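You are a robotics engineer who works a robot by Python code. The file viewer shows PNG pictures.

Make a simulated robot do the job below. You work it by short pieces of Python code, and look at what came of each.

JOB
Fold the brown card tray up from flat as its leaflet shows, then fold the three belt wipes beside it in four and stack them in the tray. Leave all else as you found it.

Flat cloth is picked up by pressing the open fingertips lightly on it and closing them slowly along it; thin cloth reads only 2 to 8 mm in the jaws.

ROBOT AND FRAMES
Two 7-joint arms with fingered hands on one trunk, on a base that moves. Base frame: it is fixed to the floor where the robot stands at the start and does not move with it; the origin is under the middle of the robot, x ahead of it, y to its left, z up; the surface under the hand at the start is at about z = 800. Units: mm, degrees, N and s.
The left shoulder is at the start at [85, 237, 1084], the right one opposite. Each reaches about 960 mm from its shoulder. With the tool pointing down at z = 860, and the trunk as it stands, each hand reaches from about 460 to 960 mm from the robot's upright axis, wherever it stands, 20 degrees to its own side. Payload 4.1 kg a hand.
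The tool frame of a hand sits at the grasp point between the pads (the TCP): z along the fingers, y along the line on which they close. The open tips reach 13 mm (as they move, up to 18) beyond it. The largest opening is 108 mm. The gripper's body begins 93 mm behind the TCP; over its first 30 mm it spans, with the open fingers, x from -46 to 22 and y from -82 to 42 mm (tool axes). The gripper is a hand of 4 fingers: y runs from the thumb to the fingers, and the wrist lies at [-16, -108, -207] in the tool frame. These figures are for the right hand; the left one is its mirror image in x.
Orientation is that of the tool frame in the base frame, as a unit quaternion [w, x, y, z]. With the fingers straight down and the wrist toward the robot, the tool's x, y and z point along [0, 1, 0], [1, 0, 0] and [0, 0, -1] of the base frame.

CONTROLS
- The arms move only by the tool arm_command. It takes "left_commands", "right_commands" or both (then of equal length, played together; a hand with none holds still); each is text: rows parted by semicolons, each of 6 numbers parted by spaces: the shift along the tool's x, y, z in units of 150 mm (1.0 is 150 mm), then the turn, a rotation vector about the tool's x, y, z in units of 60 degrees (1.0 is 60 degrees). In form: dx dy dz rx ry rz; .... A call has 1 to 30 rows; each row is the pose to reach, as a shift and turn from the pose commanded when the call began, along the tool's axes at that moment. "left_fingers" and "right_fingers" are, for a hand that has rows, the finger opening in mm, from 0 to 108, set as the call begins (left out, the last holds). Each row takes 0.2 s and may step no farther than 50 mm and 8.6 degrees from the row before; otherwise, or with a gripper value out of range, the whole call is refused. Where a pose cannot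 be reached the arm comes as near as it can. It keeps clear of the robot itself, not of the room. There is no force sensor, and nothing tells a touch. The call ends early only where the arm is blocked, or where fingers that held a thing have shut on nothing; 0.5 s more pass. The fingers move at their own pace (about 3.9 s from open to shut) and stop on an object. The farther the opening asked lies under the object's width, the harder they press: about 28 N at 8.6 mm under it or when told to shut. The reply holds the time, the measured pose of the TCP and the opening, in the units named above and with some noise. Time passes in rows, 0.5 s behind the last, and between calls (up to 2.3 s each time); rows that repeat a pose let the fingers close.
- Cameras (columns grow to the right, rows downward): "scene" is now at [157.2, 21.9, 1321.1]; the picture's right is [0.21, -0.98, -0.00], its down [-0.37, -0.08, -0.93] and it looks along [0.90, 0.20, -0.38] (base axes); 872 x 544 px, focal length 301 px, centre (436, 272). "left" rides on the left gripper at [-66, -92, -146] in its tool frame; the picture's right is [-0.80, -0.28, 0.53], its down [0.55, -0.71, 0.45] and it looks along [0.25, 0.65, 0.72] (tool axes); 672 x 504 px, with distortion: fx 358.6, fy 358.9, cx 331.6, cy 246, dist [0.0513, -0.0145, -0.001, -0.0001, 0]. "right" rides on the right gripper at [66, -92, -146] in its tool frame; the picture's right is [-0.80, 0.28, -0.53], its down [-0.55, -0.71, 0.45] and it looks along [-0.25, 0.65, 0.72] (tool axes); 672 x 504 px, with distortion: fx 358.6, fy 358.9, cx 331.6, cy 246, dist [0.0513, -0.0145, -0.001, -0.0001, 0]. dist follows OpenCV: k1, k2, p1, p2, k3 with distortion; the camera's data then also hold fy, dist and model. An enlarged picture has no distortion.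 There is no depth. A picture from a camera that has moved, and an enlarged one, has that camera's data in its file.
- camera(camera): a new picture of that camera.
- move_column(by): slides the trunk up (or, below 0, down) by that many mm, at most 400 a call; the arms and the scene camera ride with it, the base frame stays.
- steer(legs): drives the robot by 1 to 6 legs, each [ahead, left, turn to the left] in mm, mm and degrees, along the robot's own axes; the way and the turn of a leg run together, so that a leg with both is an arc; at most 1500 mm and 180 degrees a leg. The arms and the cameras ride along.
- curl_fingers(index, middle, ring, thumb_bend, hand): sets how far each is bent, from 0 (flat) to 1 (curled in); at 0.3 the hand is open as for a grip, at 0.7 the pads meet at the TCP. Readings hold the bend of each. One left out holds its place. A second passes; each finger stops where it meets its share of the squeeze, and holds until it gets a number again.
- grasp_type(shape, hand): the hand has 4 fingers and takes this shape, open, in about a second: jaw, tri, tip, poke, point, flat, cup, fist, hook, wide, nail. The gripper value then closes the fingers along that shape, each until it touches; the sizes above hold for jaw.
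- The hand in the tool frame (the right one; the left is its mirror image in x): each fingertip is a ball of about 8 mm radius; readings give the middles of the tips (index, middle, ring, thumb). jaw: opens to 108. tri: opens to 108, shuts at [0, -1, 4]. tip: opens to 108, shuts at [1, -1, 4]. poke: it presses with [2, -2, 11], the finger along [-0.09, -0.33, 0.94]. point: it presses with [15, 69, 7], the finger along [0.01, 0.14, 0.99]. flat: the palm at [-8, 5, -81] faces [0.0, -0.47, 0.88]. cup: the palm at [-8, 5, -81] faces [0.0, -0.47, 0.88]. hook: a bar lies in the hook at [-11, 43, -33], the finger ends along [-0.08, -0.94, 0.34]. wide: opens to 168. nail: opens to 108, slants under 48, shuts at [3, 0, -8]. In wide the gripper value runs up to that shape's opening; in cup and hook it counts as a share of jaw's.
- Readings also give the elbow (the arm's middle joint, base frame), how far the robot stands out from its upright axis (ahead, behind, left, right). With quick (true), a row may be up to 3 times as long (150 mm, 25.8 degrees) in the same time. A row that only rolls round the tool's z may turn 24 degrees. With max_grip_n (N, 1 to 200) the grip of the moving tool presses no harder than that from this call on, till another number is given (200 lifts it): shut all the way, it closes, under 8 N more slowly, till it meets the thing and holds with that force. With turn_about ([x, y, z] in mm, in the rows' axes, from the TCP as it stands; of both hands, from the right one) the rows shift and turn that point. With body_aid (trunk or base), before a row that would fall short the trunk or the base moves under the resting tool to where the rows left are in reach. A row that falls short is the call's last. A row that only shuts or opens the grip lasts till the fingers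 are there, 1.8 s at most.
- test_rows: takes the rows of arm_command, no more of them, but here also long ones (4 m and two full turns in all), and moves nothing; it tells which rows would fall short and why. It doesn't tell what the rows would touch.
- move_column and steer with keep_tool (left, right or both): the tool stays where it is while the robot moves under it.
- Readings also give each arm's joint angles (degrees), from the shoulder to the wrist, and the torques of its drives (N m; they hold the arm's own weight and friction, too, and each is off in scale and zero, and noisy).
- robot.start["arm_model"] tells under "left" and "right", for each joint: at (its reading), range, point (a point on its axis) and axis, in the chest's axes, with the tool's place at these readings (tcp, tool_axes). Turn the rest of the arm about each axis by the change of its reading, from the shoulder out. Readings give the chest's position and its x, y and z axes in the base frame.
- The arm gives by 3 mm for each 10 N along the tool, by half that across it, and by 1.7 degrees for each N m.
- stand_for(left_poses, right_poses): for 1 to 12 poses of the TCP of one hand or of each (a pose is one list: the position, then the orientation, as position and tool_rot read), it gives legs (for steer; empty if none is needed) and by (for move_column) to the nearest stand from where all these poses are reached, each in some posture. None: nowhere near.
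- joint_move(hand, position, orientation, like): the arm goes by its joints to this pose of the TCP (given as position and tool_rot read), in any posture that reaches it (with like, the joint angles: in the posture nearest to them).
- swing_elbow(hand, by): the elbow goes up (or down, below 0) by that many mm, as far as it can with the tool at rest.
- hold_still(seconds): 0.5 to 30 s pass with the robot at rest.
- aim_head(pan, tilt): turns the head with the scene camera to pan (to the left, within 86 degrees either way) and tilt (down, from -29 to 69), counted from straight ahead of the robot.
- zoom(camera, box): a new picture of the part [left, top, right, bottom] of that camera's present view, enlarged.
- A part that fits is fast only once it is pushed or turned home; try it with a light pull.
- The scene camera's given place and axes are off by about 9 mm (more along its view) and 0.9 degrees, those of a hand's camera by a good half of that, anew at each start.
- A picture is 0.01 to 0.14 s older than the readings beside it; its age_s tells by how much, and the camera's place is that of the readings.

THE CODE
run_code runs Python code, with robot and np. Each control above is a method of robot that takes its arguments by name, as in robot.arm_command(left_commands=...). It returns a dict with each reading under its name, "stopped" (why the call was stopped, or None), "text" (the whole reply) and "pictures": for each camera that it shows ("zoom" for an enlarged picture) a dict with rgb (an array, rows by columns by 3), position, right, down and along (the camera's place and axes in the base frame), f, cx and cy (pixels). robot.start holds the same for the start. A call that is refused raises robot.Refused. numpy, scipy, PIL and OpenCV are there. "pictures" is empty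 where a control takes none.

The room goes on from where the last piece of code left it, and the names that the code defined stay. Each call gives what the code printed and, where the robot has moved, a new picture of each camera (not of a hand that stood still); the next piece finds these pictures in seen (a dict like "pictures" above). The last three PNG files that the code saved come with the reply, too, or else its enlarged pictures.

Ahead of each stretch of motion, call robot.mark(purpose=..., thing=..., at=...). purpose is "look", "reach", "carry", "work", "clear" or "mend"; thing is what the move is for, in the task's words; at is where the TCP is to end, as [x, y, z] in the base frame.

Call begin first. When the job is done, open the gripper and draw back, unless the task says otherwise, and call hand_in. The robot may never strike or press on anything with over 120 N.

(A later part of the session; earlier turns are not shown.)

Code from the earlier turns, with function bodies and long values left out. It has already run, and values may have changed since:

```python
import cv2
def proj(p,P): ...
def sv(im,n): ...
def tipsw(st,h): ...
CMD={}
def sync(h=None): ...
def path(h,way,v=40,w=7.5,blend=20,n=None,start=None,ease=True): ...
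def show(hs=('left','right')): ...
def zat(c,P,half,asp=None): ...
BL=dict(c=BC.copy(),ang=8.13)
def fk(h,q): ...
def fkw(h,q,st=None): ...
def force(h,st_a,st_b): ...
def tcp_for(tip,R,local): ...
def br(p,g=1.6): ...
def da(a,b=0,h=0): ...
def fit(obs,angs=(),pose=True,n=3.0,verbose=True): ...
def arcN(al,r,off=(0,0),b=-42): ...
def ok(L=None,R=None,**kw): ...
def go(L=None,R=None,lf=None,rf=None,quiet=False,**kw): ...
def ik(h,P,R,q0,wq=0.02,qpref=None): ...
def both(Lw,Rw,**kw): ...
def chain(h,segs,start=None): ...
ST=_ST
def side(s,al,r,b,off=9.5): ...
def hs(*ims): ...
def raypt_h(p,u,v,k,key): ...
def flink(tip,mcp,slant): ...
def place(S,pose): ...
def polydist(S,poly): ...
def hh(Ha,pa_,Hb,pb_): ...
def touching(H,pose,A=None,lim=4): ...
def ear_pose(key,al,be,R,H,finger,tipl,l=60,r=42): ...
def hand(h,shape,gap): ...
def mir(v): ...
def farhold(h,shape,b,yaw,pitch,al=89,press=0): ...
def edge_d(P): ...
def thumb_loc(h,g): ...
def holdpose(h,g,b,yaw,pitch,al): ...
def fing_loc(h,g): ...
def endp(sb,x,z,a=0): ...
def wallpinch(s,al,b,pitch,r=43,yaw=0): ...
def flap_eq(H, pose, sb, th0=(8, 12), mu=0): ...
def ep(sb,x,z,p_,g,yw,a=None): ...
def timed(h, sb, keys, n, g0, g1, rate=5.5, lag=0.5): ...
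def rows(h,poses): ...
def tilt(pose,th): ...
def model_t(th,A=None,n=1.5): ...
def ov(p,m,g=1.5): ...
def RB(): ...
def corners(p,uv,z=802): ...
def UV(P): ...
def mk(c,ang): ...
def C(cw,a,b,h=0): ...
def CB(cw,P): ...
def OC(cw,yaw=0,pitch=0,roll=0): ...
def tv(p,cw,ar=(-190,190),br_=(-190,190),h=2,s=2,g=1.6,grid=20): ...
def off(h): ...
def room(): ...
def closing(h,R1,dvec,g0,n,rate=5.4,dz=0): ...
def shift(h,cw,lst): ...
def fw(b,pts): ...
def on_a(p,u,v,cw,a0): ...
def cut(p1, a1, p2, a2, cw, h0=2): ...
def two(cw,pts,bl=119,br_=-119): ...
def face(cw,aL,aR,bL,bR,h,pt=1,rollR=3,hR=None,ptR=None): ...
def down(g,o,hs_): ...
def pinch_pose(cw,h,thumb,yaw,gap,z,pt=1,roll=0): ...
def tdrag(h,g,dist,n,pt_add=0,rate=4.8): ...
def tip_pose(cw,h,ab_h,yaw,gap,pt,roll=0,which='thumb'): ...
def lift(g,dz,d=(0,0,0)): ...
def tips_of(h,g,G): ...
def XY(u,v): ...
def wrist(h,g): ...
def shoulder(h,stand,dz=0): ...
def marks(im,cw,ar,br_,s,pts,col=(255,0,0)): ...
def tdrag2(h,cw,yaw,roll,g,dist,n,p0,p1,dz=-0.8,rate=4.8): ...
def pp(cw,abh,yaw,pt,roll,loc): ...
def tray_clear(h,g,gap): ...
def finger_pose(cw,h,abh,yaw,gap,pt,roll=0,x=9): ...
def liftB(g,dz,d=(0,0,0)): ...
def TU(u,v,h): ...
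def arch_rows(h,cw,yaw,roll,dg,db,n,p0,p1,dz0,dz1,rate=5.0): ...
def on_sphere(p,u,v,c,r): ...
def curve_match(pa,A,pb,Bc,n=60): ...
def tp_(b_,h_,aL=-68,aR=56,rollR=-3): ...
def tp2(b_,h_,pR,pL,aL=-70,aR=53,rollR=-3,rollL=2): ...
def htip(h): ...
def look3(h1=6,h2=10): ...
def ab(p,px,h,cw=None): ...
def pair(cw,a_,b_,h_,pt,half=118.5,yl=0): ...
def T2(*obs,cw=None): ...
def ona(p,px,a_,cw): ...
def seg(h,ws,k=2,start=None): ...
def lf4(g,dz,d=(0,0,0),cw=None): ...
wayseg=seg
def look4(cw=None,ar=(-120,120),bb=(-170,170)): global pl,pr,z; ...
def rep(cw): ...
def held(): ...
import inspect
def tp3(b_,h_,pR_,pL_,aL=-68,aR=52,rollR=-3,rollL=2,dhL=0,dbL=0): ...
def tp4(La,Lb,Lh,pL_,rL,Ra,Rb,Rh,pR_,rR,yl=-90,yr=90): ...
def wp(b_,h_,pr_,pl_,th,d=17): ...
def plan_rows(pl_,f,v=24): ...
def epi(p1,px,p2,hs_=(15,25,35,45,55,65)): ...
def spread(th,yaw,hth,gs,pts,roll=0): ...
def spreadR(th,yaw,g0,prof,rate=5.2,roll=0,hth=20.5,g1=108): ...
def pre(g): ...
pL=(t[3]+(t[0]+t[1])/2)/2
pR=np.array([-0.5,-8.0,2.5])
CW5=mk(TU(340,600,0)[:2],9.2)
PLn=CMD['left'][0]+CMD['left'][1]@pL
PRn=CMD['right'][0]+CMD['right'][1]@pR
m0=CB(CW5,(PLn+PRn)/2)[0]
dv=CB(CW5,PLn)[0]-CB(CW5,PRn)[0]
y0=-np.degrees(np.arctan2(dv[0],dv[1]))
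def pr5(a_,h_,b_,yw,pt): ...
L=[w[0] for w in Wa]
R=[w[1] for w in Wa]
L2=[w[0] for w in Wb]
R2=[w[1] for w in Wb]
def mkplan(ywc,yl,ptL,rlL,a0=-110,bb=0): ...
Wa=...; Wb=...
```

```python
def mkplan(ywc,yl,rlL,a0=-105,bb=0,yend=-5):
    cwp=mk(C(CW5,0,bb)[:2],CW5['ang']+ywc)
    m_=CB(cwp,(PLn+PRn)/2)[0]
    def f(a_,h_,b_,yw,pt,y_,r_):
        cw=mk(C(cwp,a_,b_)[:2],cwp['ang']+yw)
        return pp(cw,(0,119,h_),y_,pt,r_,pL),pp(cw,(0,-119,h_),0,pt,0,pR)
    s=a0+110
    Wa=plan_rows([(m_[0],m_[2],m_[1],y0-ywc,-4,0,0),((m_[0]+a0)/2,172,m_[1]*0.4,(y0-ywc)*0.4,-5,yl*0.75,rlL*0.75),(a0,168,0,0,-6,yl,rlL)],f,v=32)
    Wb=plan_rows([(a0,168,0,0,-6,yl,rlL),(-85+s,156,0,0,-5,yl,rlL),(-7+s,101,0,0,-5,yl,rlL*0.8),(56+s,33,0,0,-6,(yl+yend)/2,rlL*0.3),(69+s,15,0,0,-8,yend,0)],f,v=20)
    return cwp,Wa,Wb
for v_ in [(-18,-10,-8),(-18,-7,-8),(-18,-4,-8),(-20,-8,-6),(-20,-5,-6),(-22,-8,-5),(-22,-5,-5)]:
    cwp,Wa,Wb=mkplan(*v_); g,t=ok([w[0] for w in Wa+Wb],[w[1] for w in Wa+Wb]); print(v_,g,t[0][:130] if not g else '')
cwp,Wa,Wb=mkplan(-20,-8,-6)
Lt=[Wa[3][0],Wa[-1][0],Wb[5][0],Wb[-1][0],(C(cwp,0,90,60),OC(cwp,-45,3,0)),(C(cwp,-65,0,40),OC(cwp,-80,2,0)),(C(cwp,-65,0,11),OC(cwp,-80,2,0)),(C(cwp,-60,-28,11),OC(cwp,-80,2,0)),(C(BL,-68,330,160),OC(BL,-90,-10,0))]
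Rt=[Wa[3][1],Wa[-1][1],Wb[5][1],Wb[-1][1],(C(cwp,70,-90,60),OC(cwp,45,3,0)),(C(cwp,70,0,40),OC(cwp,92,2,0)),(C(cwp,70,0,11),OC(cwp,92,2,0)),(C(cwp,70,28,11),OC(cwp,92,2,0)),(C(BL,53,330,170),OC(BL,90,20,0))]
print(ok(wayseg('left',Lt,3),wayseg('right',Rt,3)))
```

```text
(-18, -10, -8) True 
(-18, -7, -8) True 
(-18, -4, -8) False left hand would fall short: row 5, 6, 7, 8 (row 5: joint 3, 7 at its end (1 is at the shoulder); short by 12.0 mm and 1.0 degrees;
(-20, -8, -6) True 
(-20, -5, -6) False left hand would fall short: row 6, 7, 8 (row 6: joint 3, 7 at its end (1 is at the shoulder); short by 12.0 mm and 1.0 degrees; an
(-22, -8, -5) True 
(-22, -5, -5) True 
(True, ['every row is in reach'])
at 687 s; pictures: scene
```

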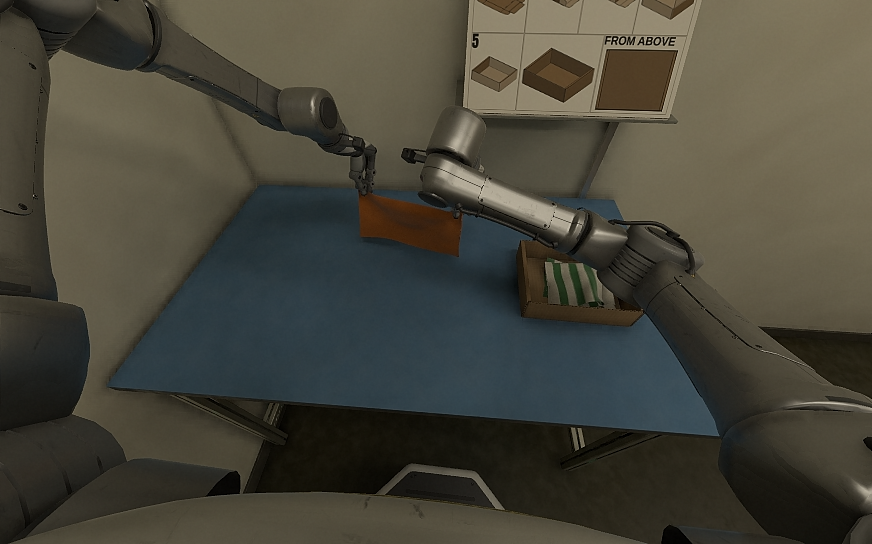

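```python
CW5,Wa,Wb=mkplan(-21,-9,-6); CW5keep=dict(CW5)
L=[w[0] for w in Wa]; R=[w[1] for w in Wa]; L2=[w[0] for w in Wb]; R2=[w[1] for w in Wb]
robot.mark(purpose='work',thing='orange belt wipe',at=list(R2[-1][0].round(0)))
go(L+[L[-1]]+L2,R+[R[-1]]+R2,quiet=True); held(); room(); show()
look4(CW5)
```

```text
TEXT: ["left joints allow a turn about the tool's z of: [50.0, 0.0]", "right joints allow a turn about the tool's z of: [100.0, -70.0]"]
left thumb-index 15.2 thumb-middle 16.9
right thumb-index 14.2 thumb-middle 14.8
elbows [[173.0, 854.0], [148.0, 174.0]] 1256.0 1127.0 stands out [820.0, 290.0, 420.0, 410.0]
left pos [765.3 335.6 815.4] err [-0.3 -0.5  0.3] aerr 0.3 gap 0.0 q [92.7, 37.3, -137.4, 64.8, -28.6, 14.0, 161.4] elb [449.0, 460.0, 1256.0]
   tips [[-7.2, -3.6, 2.6], [9.3, -2.3, 2.0], [27.5, 0.9, -0.4], [0.5, -16.7, 1.6]] tq [26.42, 8.19, 5.2, -3.38, 0.76, -0.53, 0.08]
right pos [714.  106.5 816.1] err [ 0.1  0.4 -0.3] aerr 0.2 gap 0.0 q [71.3, 32.7, -89.7, 97.1, 44.9, -78.8, 110.3] elb [543.0, -214.0, 1127.0]
   tips [[8.2, -2.1, 3.1], [-8.7, -2.1, 3.0], [-27.5, 0.4, 0.4], [0.3, -13.9, 2.6]] tq [22.05, 6.28, 9.96, 1.33, -2.39, -0.23, 0.28]
at 692 s; pictures: scene, right, left, a.png, b.png
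```

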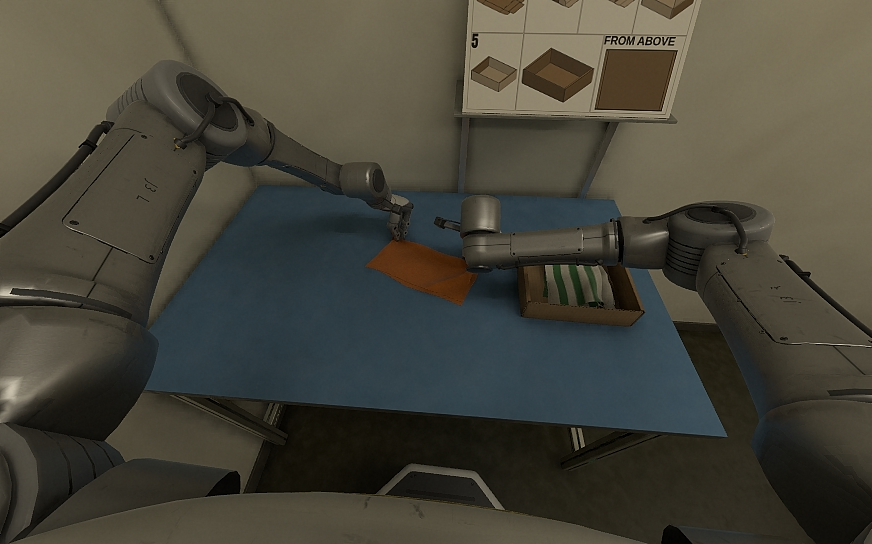

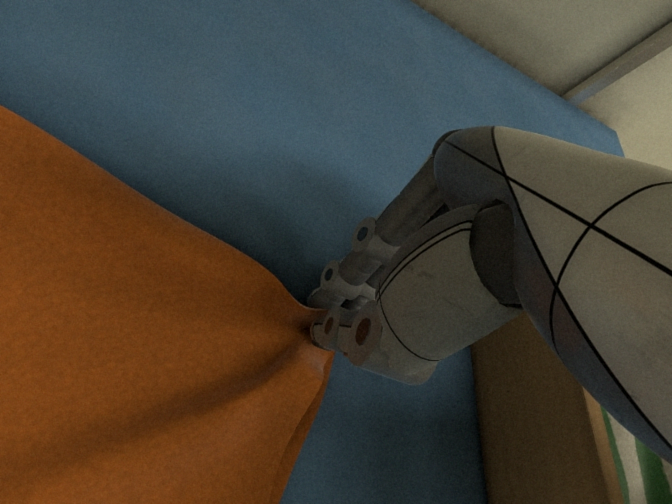

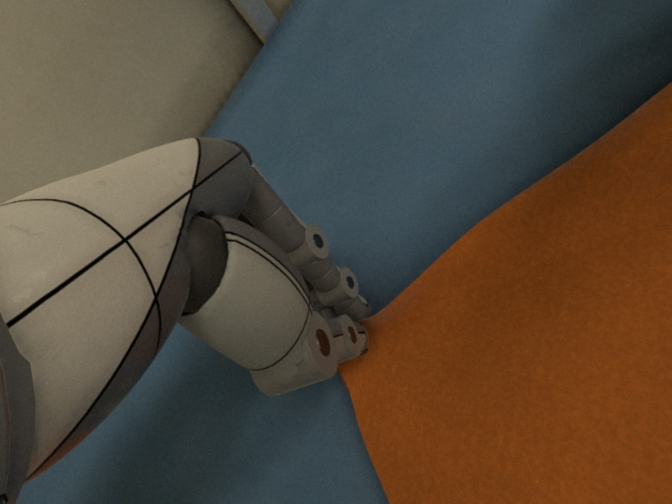

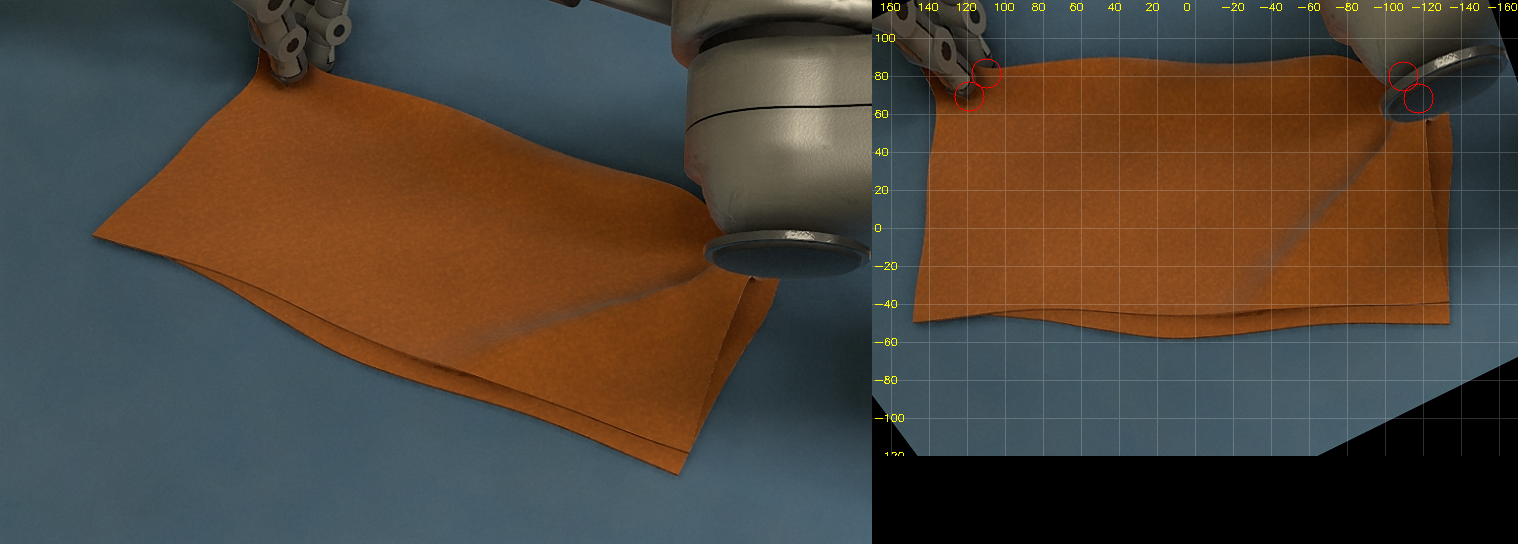

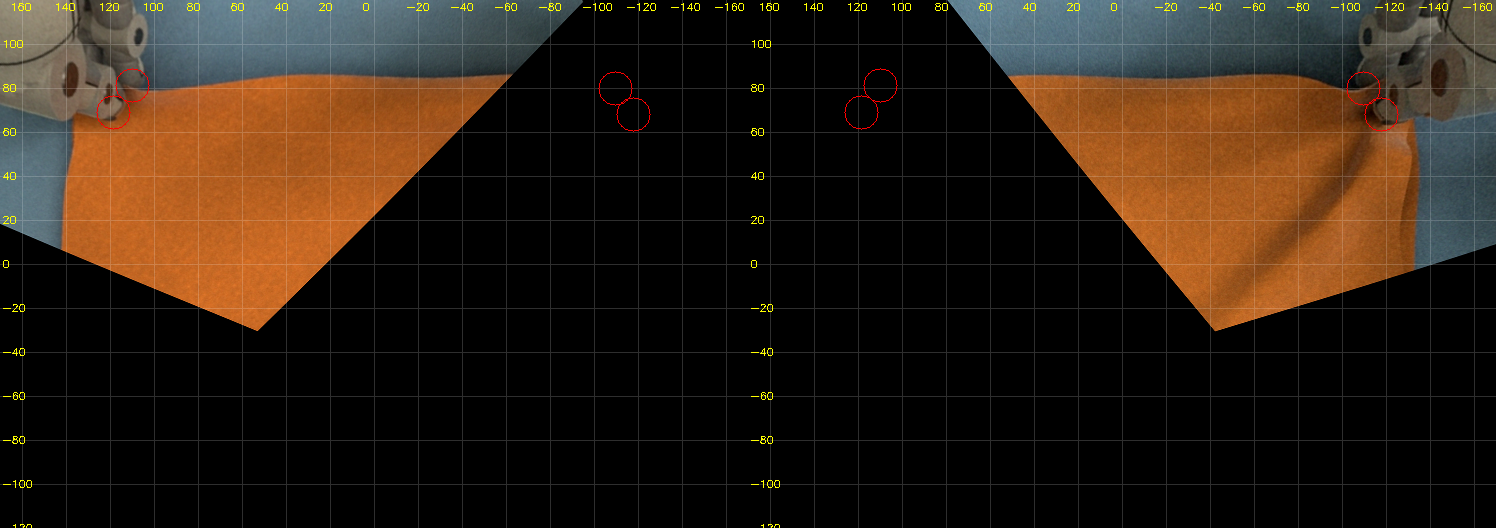

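```python
rel=[(2,0,0),(5,0,0.5),(9,0,2),(12,0,6),(14,0,13),(14,0,24)]
La=shift('left',CW5,rel); Ra=shift('right',CW5,rel)
gL=(C(CW5,-56,7,13),OC(CW5,-86,1.3,0)); gR=(C(CW5,72,3,13),OC(CW5,92,1.3,0))
Lw=[lf4(La[-1],14,(-8,0,0),CW5),(C(CW5,-25,90,62),OC(CW5,-45,4,0)),(C(CW5,-56,20,45),OC(CW5,-82,2,0)),lf4(gL,22,cw=CW5)]
Rw=[lf4(Ra[-1],16,(0,0,0),CW5),(C(CW5,80,-75,66),OC(CW5,48,4,0)),(C(CW5,72,-10,55),OC(CW5,88,2,0)),lf4(gR,30,cw=CW5)]
Lb=path('left',Lw,start=La[-1],v=30,w=7.8,blend=18); Rb=path('right',Rw,start=Ra[-1],v=30,w=7.8,blend=18,n=len(Lb)); Lb=path('left',Lw,start=La[-1],v=30,w=7.8,blend=18,n=len(Rb))
cl=[round(hh(hand('left','jaw',56),a,hand('right','jaw',56),b)) for a,b in zip(Lb,Rb)]
print(len(Lb),len(Rb),ok(La+Lb,Ra+Rb),cl,[min(v for k,v in tray_clear('right',s,56).items() if k!='floor') for s in Rb])
robot.mark(purpose='reach',thing='orange belt wipe',at=list(gL[0].round(0)))
if min(cl)>=18:
    go(La+Lb,Ra+Rb,lf=56,rf=56,quiet=True); room(); ref=dict(ST); oL,oR=off('left'),off('right'); rep(CW5)
    look4(CW5)
```

```text
14 14 (True, ['every row is in reach']) [55, 72, 92, 115, 128, 120, 117, 100, 78, 66, 62, 60, 65, 64] [46, 58, 71, 84, 96, 108, 111, 116, 124, 132, 141, 151, 155, 155]
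TEXT: ["left joints allow a turn about the tool's z of: [90.0, -60.0]", "right joints allow a turn about the tool's z of: [0.0, -50.0]"]
elbows [[128.0, 953.0], [177.0, 251.0]] 1178.0 1230.0 stands out [760.0, 290.0, 520.0, 340.0]
left [-0. -0. -0.] [ 1.  -0.7  0. ] 57.5 [[-61.3, -29.8, 32.3], [-42.5, -29.0, 31.6], [-25.4, -27.0, 36.0], [-52.9, 42.5, 31.1]]
right [-0. -0. -0.] [ 0.7 -0.3 -0.4] 56.6 [[64.2, 39.2, 38.3], [81.7, 39.1, 39.0], [99.4, 39.7, 43.5], [76.9, -33.0, 38.3]]
at 697 s; pictures: scene, right, left, a.png, b.png
```

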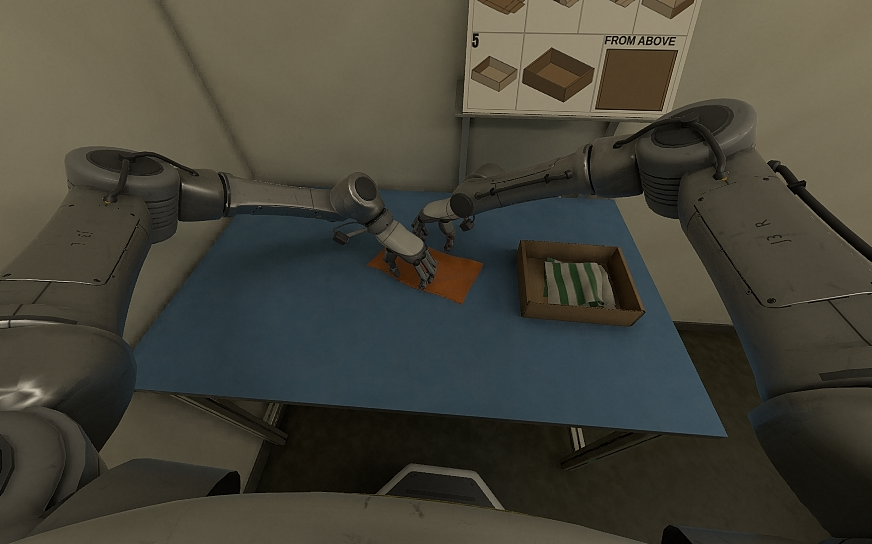

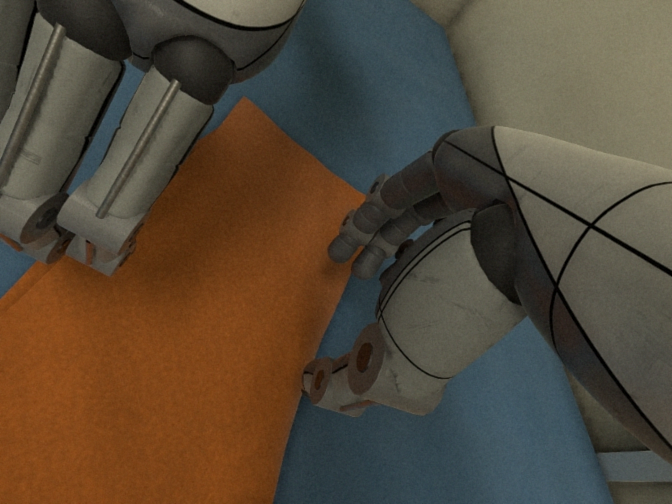

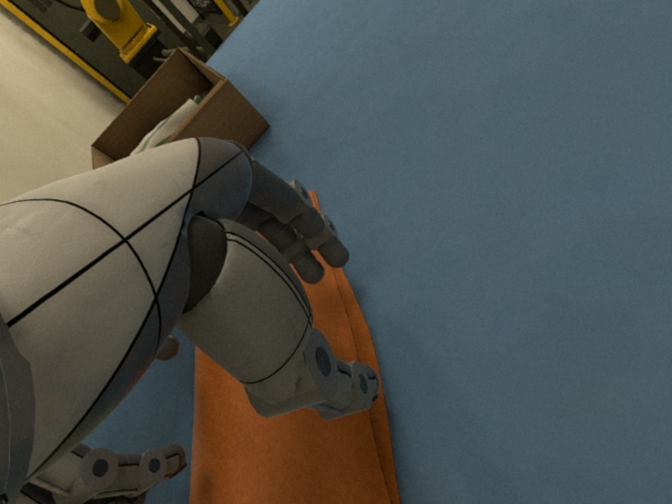

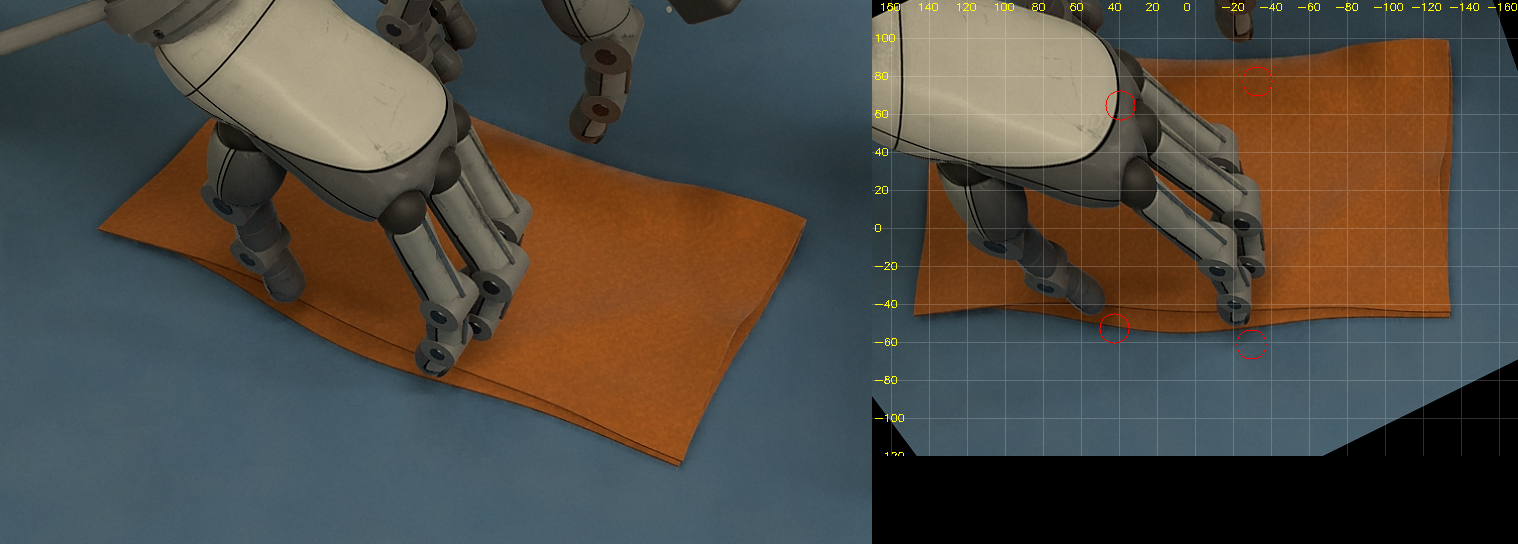

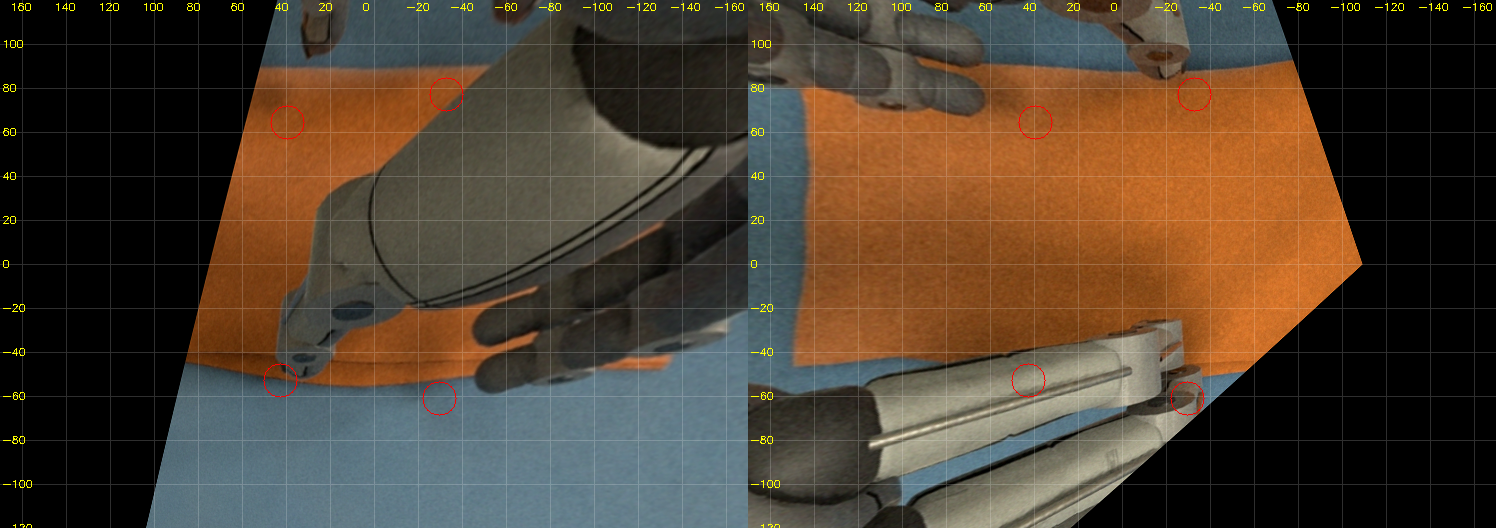

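```python
zs=zat('scene',C(CW5,-48,7,3),75); za=zat('left',C(CW5,-48,20,3),75); zr=zat('right',C(CW5,85,3,5),75); zl2=zat('left',C(CW5,85,10,5),75)
a=tv(zs,CW5,(-65,-30),(-60,70),h=2,s=9,g=1.8,grid=5); b=tv(za,CW5,(-65,-30),(-60,70),h=2,s=9,g=1.8,grid=5)
sv(np.vstack([a,b]),'a.png')
zs2=zat('scene',C(CW5,85,0,5),75)
ims=[tv(p,CW5,(70,100),(-60,70),h=6,s=9,g=1.8,grid=5) for p in (zr,zl2,zs2)]
sv(np.vstack(ims),'b.png')
```

```text
at 697 s; pictures: a.png, b.png
```

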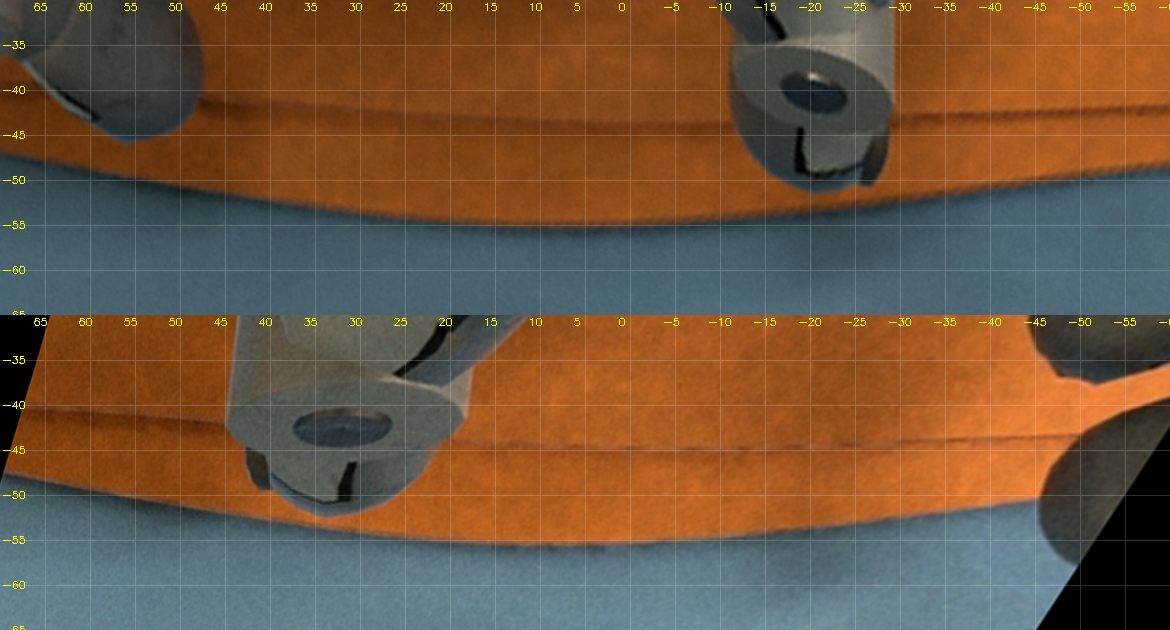

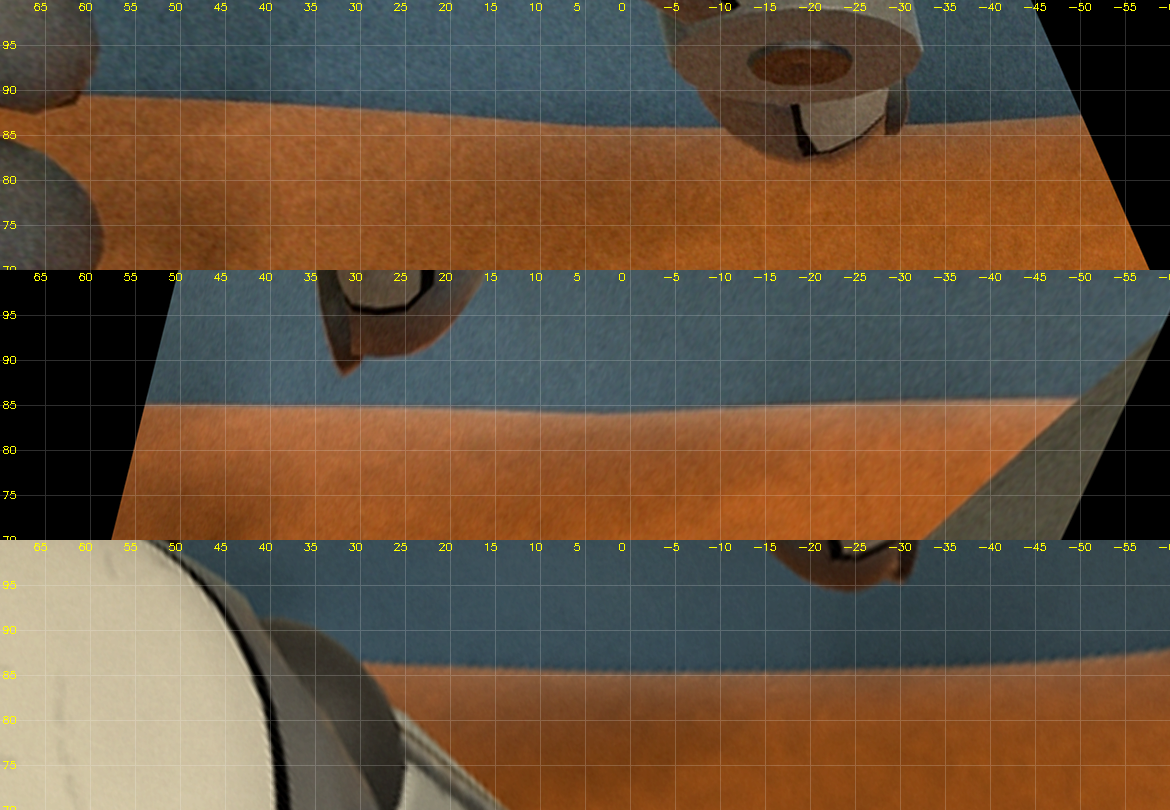

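```python
gL=pinch_pose(CW5,'left',(-48.3,41),-80,56,11.3,pt=1.3,roll=2)
for yw in (94,92,90):
    gR=pinch_pose(CW5,'right',(82.6,-31),yw,56,12.2,pt=1.3,roll=0)
    endR=(gR[0]+gR[1][:,1]*26,OC(CW5,yw,2.6,0)); endL=(gL[0]+gL[1][:,1]*26,OC(CW5,-80,2.8,2))
    t_=ok([lf4(gL,8,cw=CW5),gL,endL],[lf4(gR,8,cw=CW5),gR,endR]); print(yw,t_)
    if t_[0]: break
ywR=yw
print(CB(CW5,tips_of('left',gL,56)).round(1).tolist(),CB(CW5,tips_of('right',gR,56)).round(1).tolist(), round(hh(hand('left','jaw',56),gL,hand('right','jaw',56),gR)), round(hh(hand('left','jaw',0),endL,hand('right','jaw',0),endR)))
robot.mark(purpose='reach',thing='orange belt wipe',at=list(gL[0].round(0)))
aL=[((CMD['left'][0]+gL[0])/2+[0,0,4],OC(CW5,-83,1.3,1))]+down(gL,oL,(21,16,13,11.3))
aR=[((CMD['right'][0]+gR[0])/2+[0,0,6],gR[1])]+down(gR,oR,(24,17,14,12.2))
go(aL,aR,quiet=True); rep(CW5)
za=zat('left',CMD['left'][0],60); zb=zat('right',CMD['right'][0],60); zs=zat('scene',C(CW5,-48,7,3),70)
sv(hs(br(za,1.6),br(zb,1.7)),'a.png'); sv(br(zs,1.8),'b.png')
```

```text
94 (True, ['every row is in reach'])
[[-48.0, -31.5, 7.8], [-29.3, -28.2, 8.5], [-11.7, -25.0, 12.6], [-48.3, 41.0, 8.1]] [[65.3, 39.4, 9.0], [84.2, 40.7, 9.0], [102.2, 41.9, 12.5], [82.6, -31.0, 8.9]] 59 39
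TEXT: ["left joints allow a turn about the tool's z of: [100.0, -170.0]", "right joints allow a turn about the tool's z of: [0.0, -40.0]"]
left [-2.3  0.3  7.7] [ 1.  -1.4  2.3] 57.7 [[-47.8, -32.1, 10.4], [-29.2, -29.3, 10.4], [-12.6, -25.5, 15.4], [-47.8, 42.0, 10.1]]
right [ 0.8 -0.3  2.4] [-0.1 -0.8  1.5] 56.4 [[66.2, 39.7, 9.6], [83.6, 40.3, 10.4], [101.2, 41.6, 14.9], [81.8, -31.9, 9.9]]
at 699 s; pictures: scene, right, left, a.png, b.png
```

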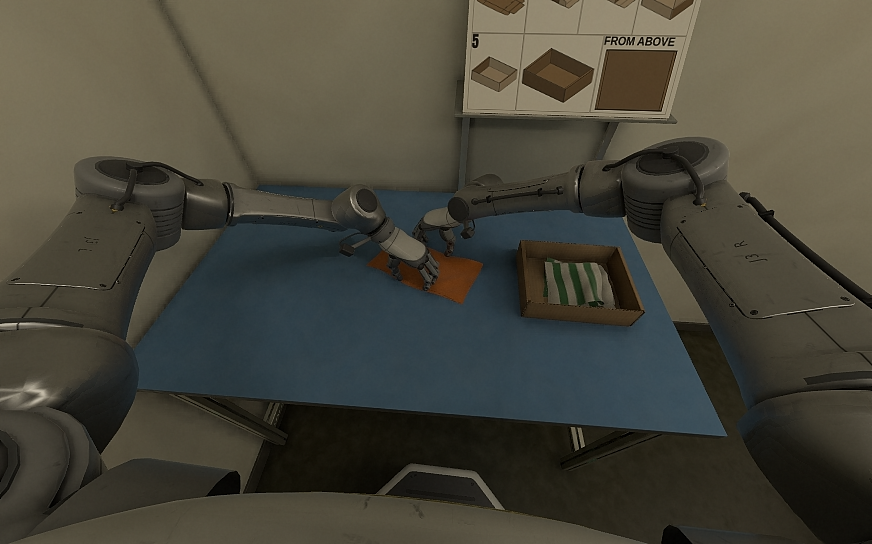

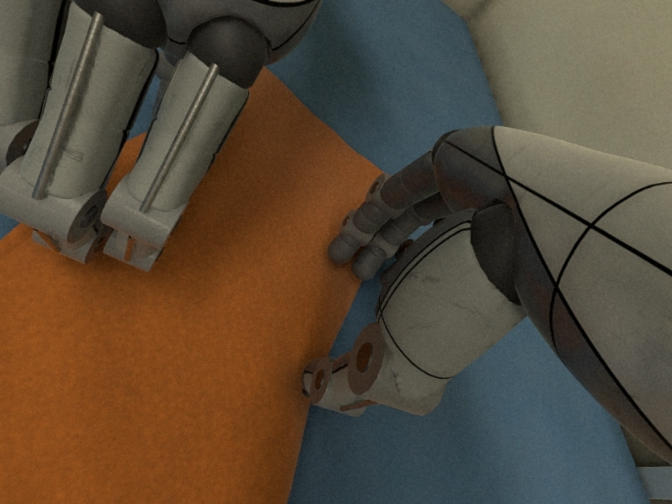

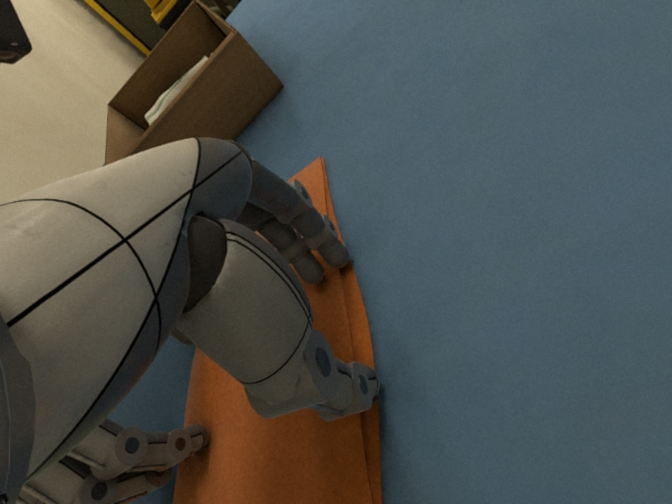

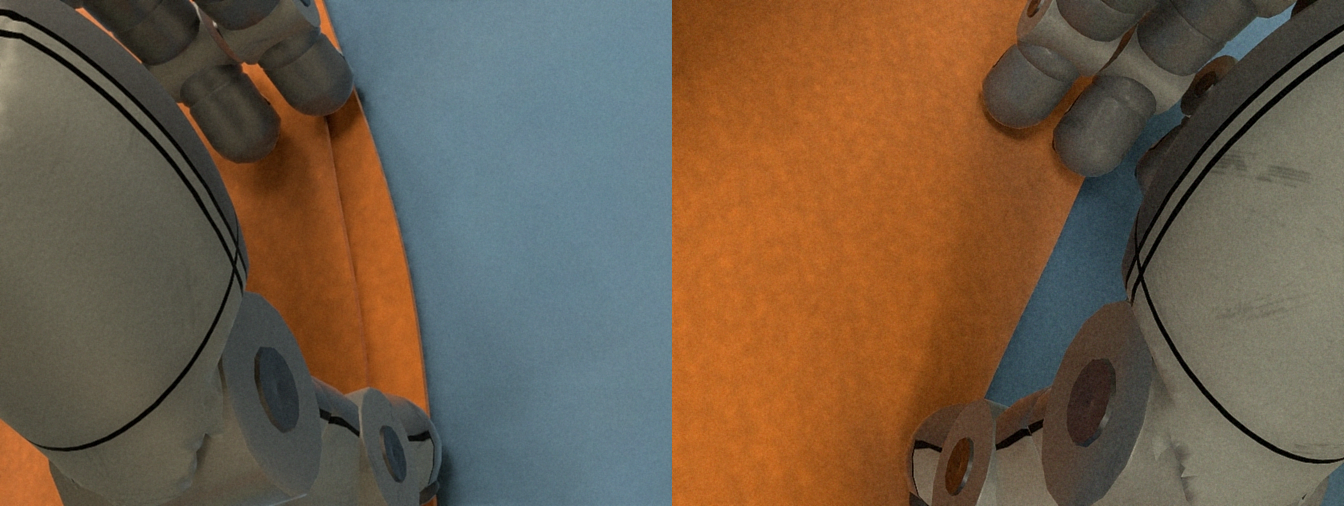

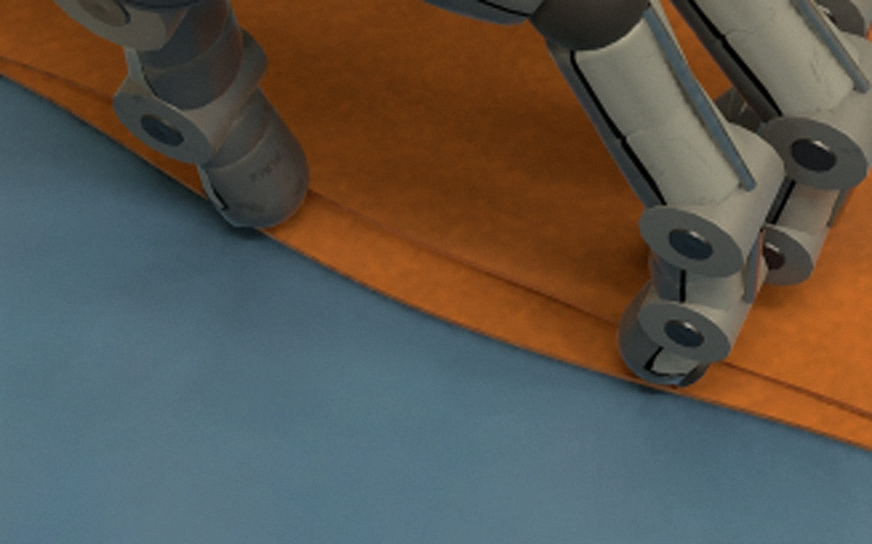

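```python
zs=zat('scene',C(CW5,-48,41,8),40); im=br(zs,2.0).copy()
T=tipsw(ST,'left')[3]; c_=proj(zs,T)[0]; rr=8*zs['f']/((T-zs['position'])@zs['along'])
cv2.circle(im,tuple(int(x) for x in c_),int(rr),(255,255,0),1); c2=proj(zs,T-[0,0,8.5])[0]; cv2.circle(im,tuple(int(x) for x in c2),3,(255,0,0),-1)
za=zat('left',T,30); im2=br(za,1.8).copy(); c_=proj(za,T)[0]; rr=8*za['f']/((T-za['position'])@za['along'])
cv2.circle(im2,tuple(int(x) for x in c_),int(rr),(255,255,0),1); c2=proj(za,T-[0,0,8.5])[0]; cv2.circle(im2,tuple(int(x) for x in c2),3,(255,0,0),-1)
sv(hs(im,im2),'a.png')
T=tipsw(ST,'right')[3]; ims=[]
for c,hw in (('right',30),('scene',40)):
    za=zat(c,T,hw); im2=br(za,1.9).copy(); c_=proj(za,T)[0]; rr=8*za['f']/((T-za['position'])@za['along'])
    cv2.circle(im2,tuple(int(x) for x in c_),int(rr),(255,255,0),1); c2=proj(za,T-[0,0,8])[0]; cv2.circle(im2,tuple(int(x) for x in c2),3,(255,0,0),-1); ims.append(im2)
sv(hs(*ims),'b.png')
```

```text
at 699 s; pictures: a.png, b.png
```

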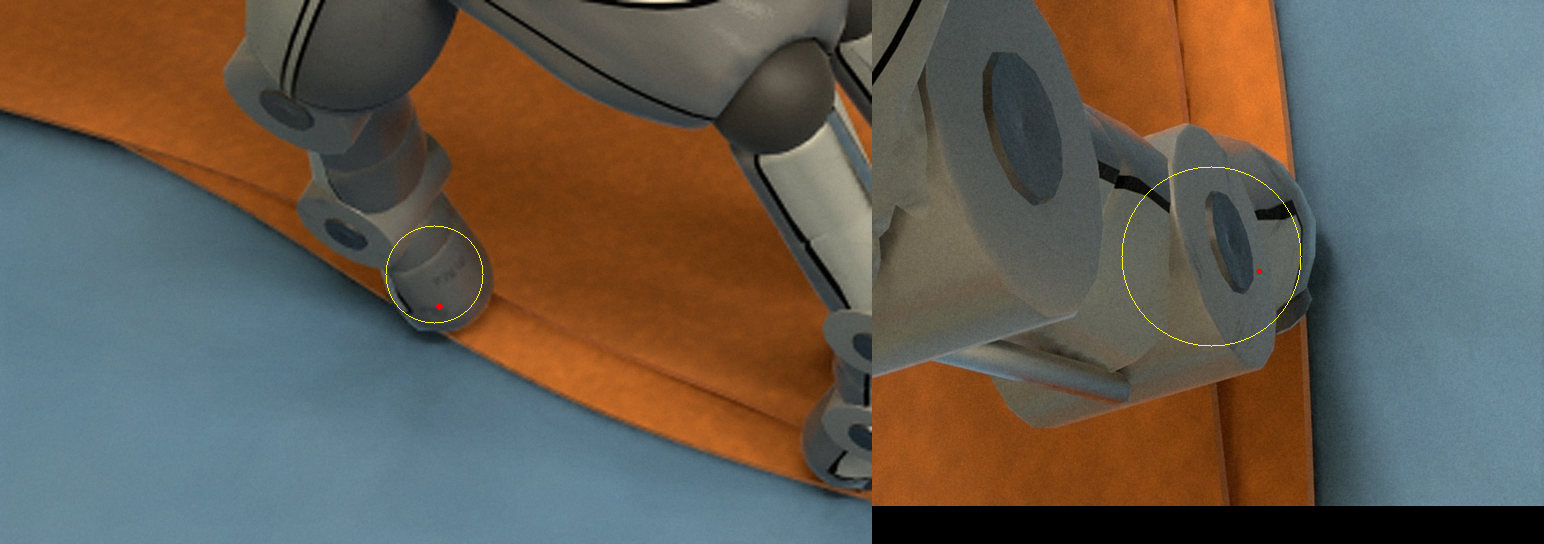

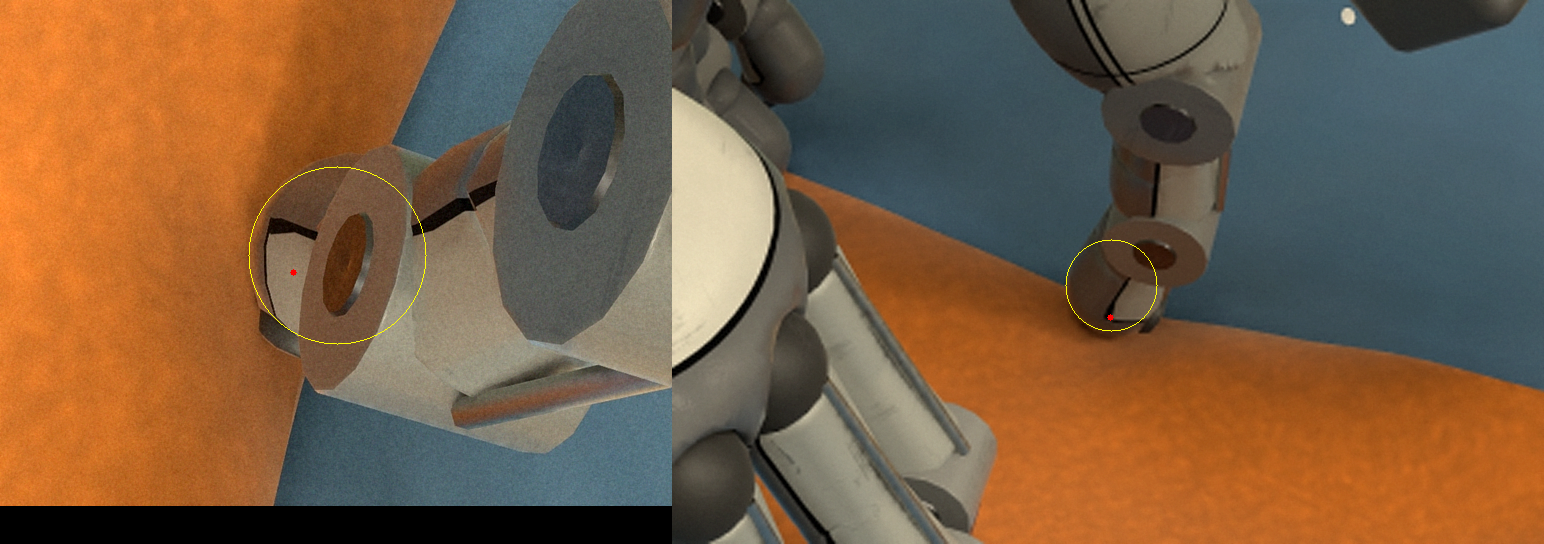

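```python
L=tdrag2('left',CW5,-80,2,57,25,15,1.2,2.6,dz=-0.6); R=[lf4(g,-1.6,cw=CW5) for g in tdrag2('right',CW5,ywR,0,56,25,15,1.6,2.8,dz=-0.5)]
robot.mark(purpose='work',thing='orange belt wipe',at=list(L[-1][0].round(0)))
try: r=go(L,R,lf=0,rf=0,quiet=True,max_grip_n=200)
except RuntimeError as e: print(e); sync()
rep(CW5); held()
look4(CW5)
za=zat('left',CMD['left'][0],60); zb=zat('right',CMD['right'][0],60); sv(hs(br(za,1.6),br(zb,1.7)),'c.png')
```

```text
TEXT: ["left joints allow a turn about the tool's z of: [80.0, -170.0]", "right joints allow a turn about the tool's z of: [0.0, -30.0]"]
left [1.8 1.3 6.5] [ 1.9 -1.6  2.7] 0.0 [[-48.4, -18.3, 10.4], [-28.7, -17.5, 10.6], [-14.2, -14.2, 14.3], [-42.8, -10.9, 10.9]]
right [-1.5 -3.7  6.2] [ 0.3 -2.7  2.9] 0.0 [[67.9, 22.0, 11.9], [86.6, 17.8, 13.6], [102.2, 27.5, 13.8], [76.6, 11.0, 10.9]]
left thumb-index 9.4 thumb-middle 15.6
right thumb-index 14.0 thumb-middle 12.4
at 702 s; pictures: scene, right, left, a.png, b.png, c.png
```

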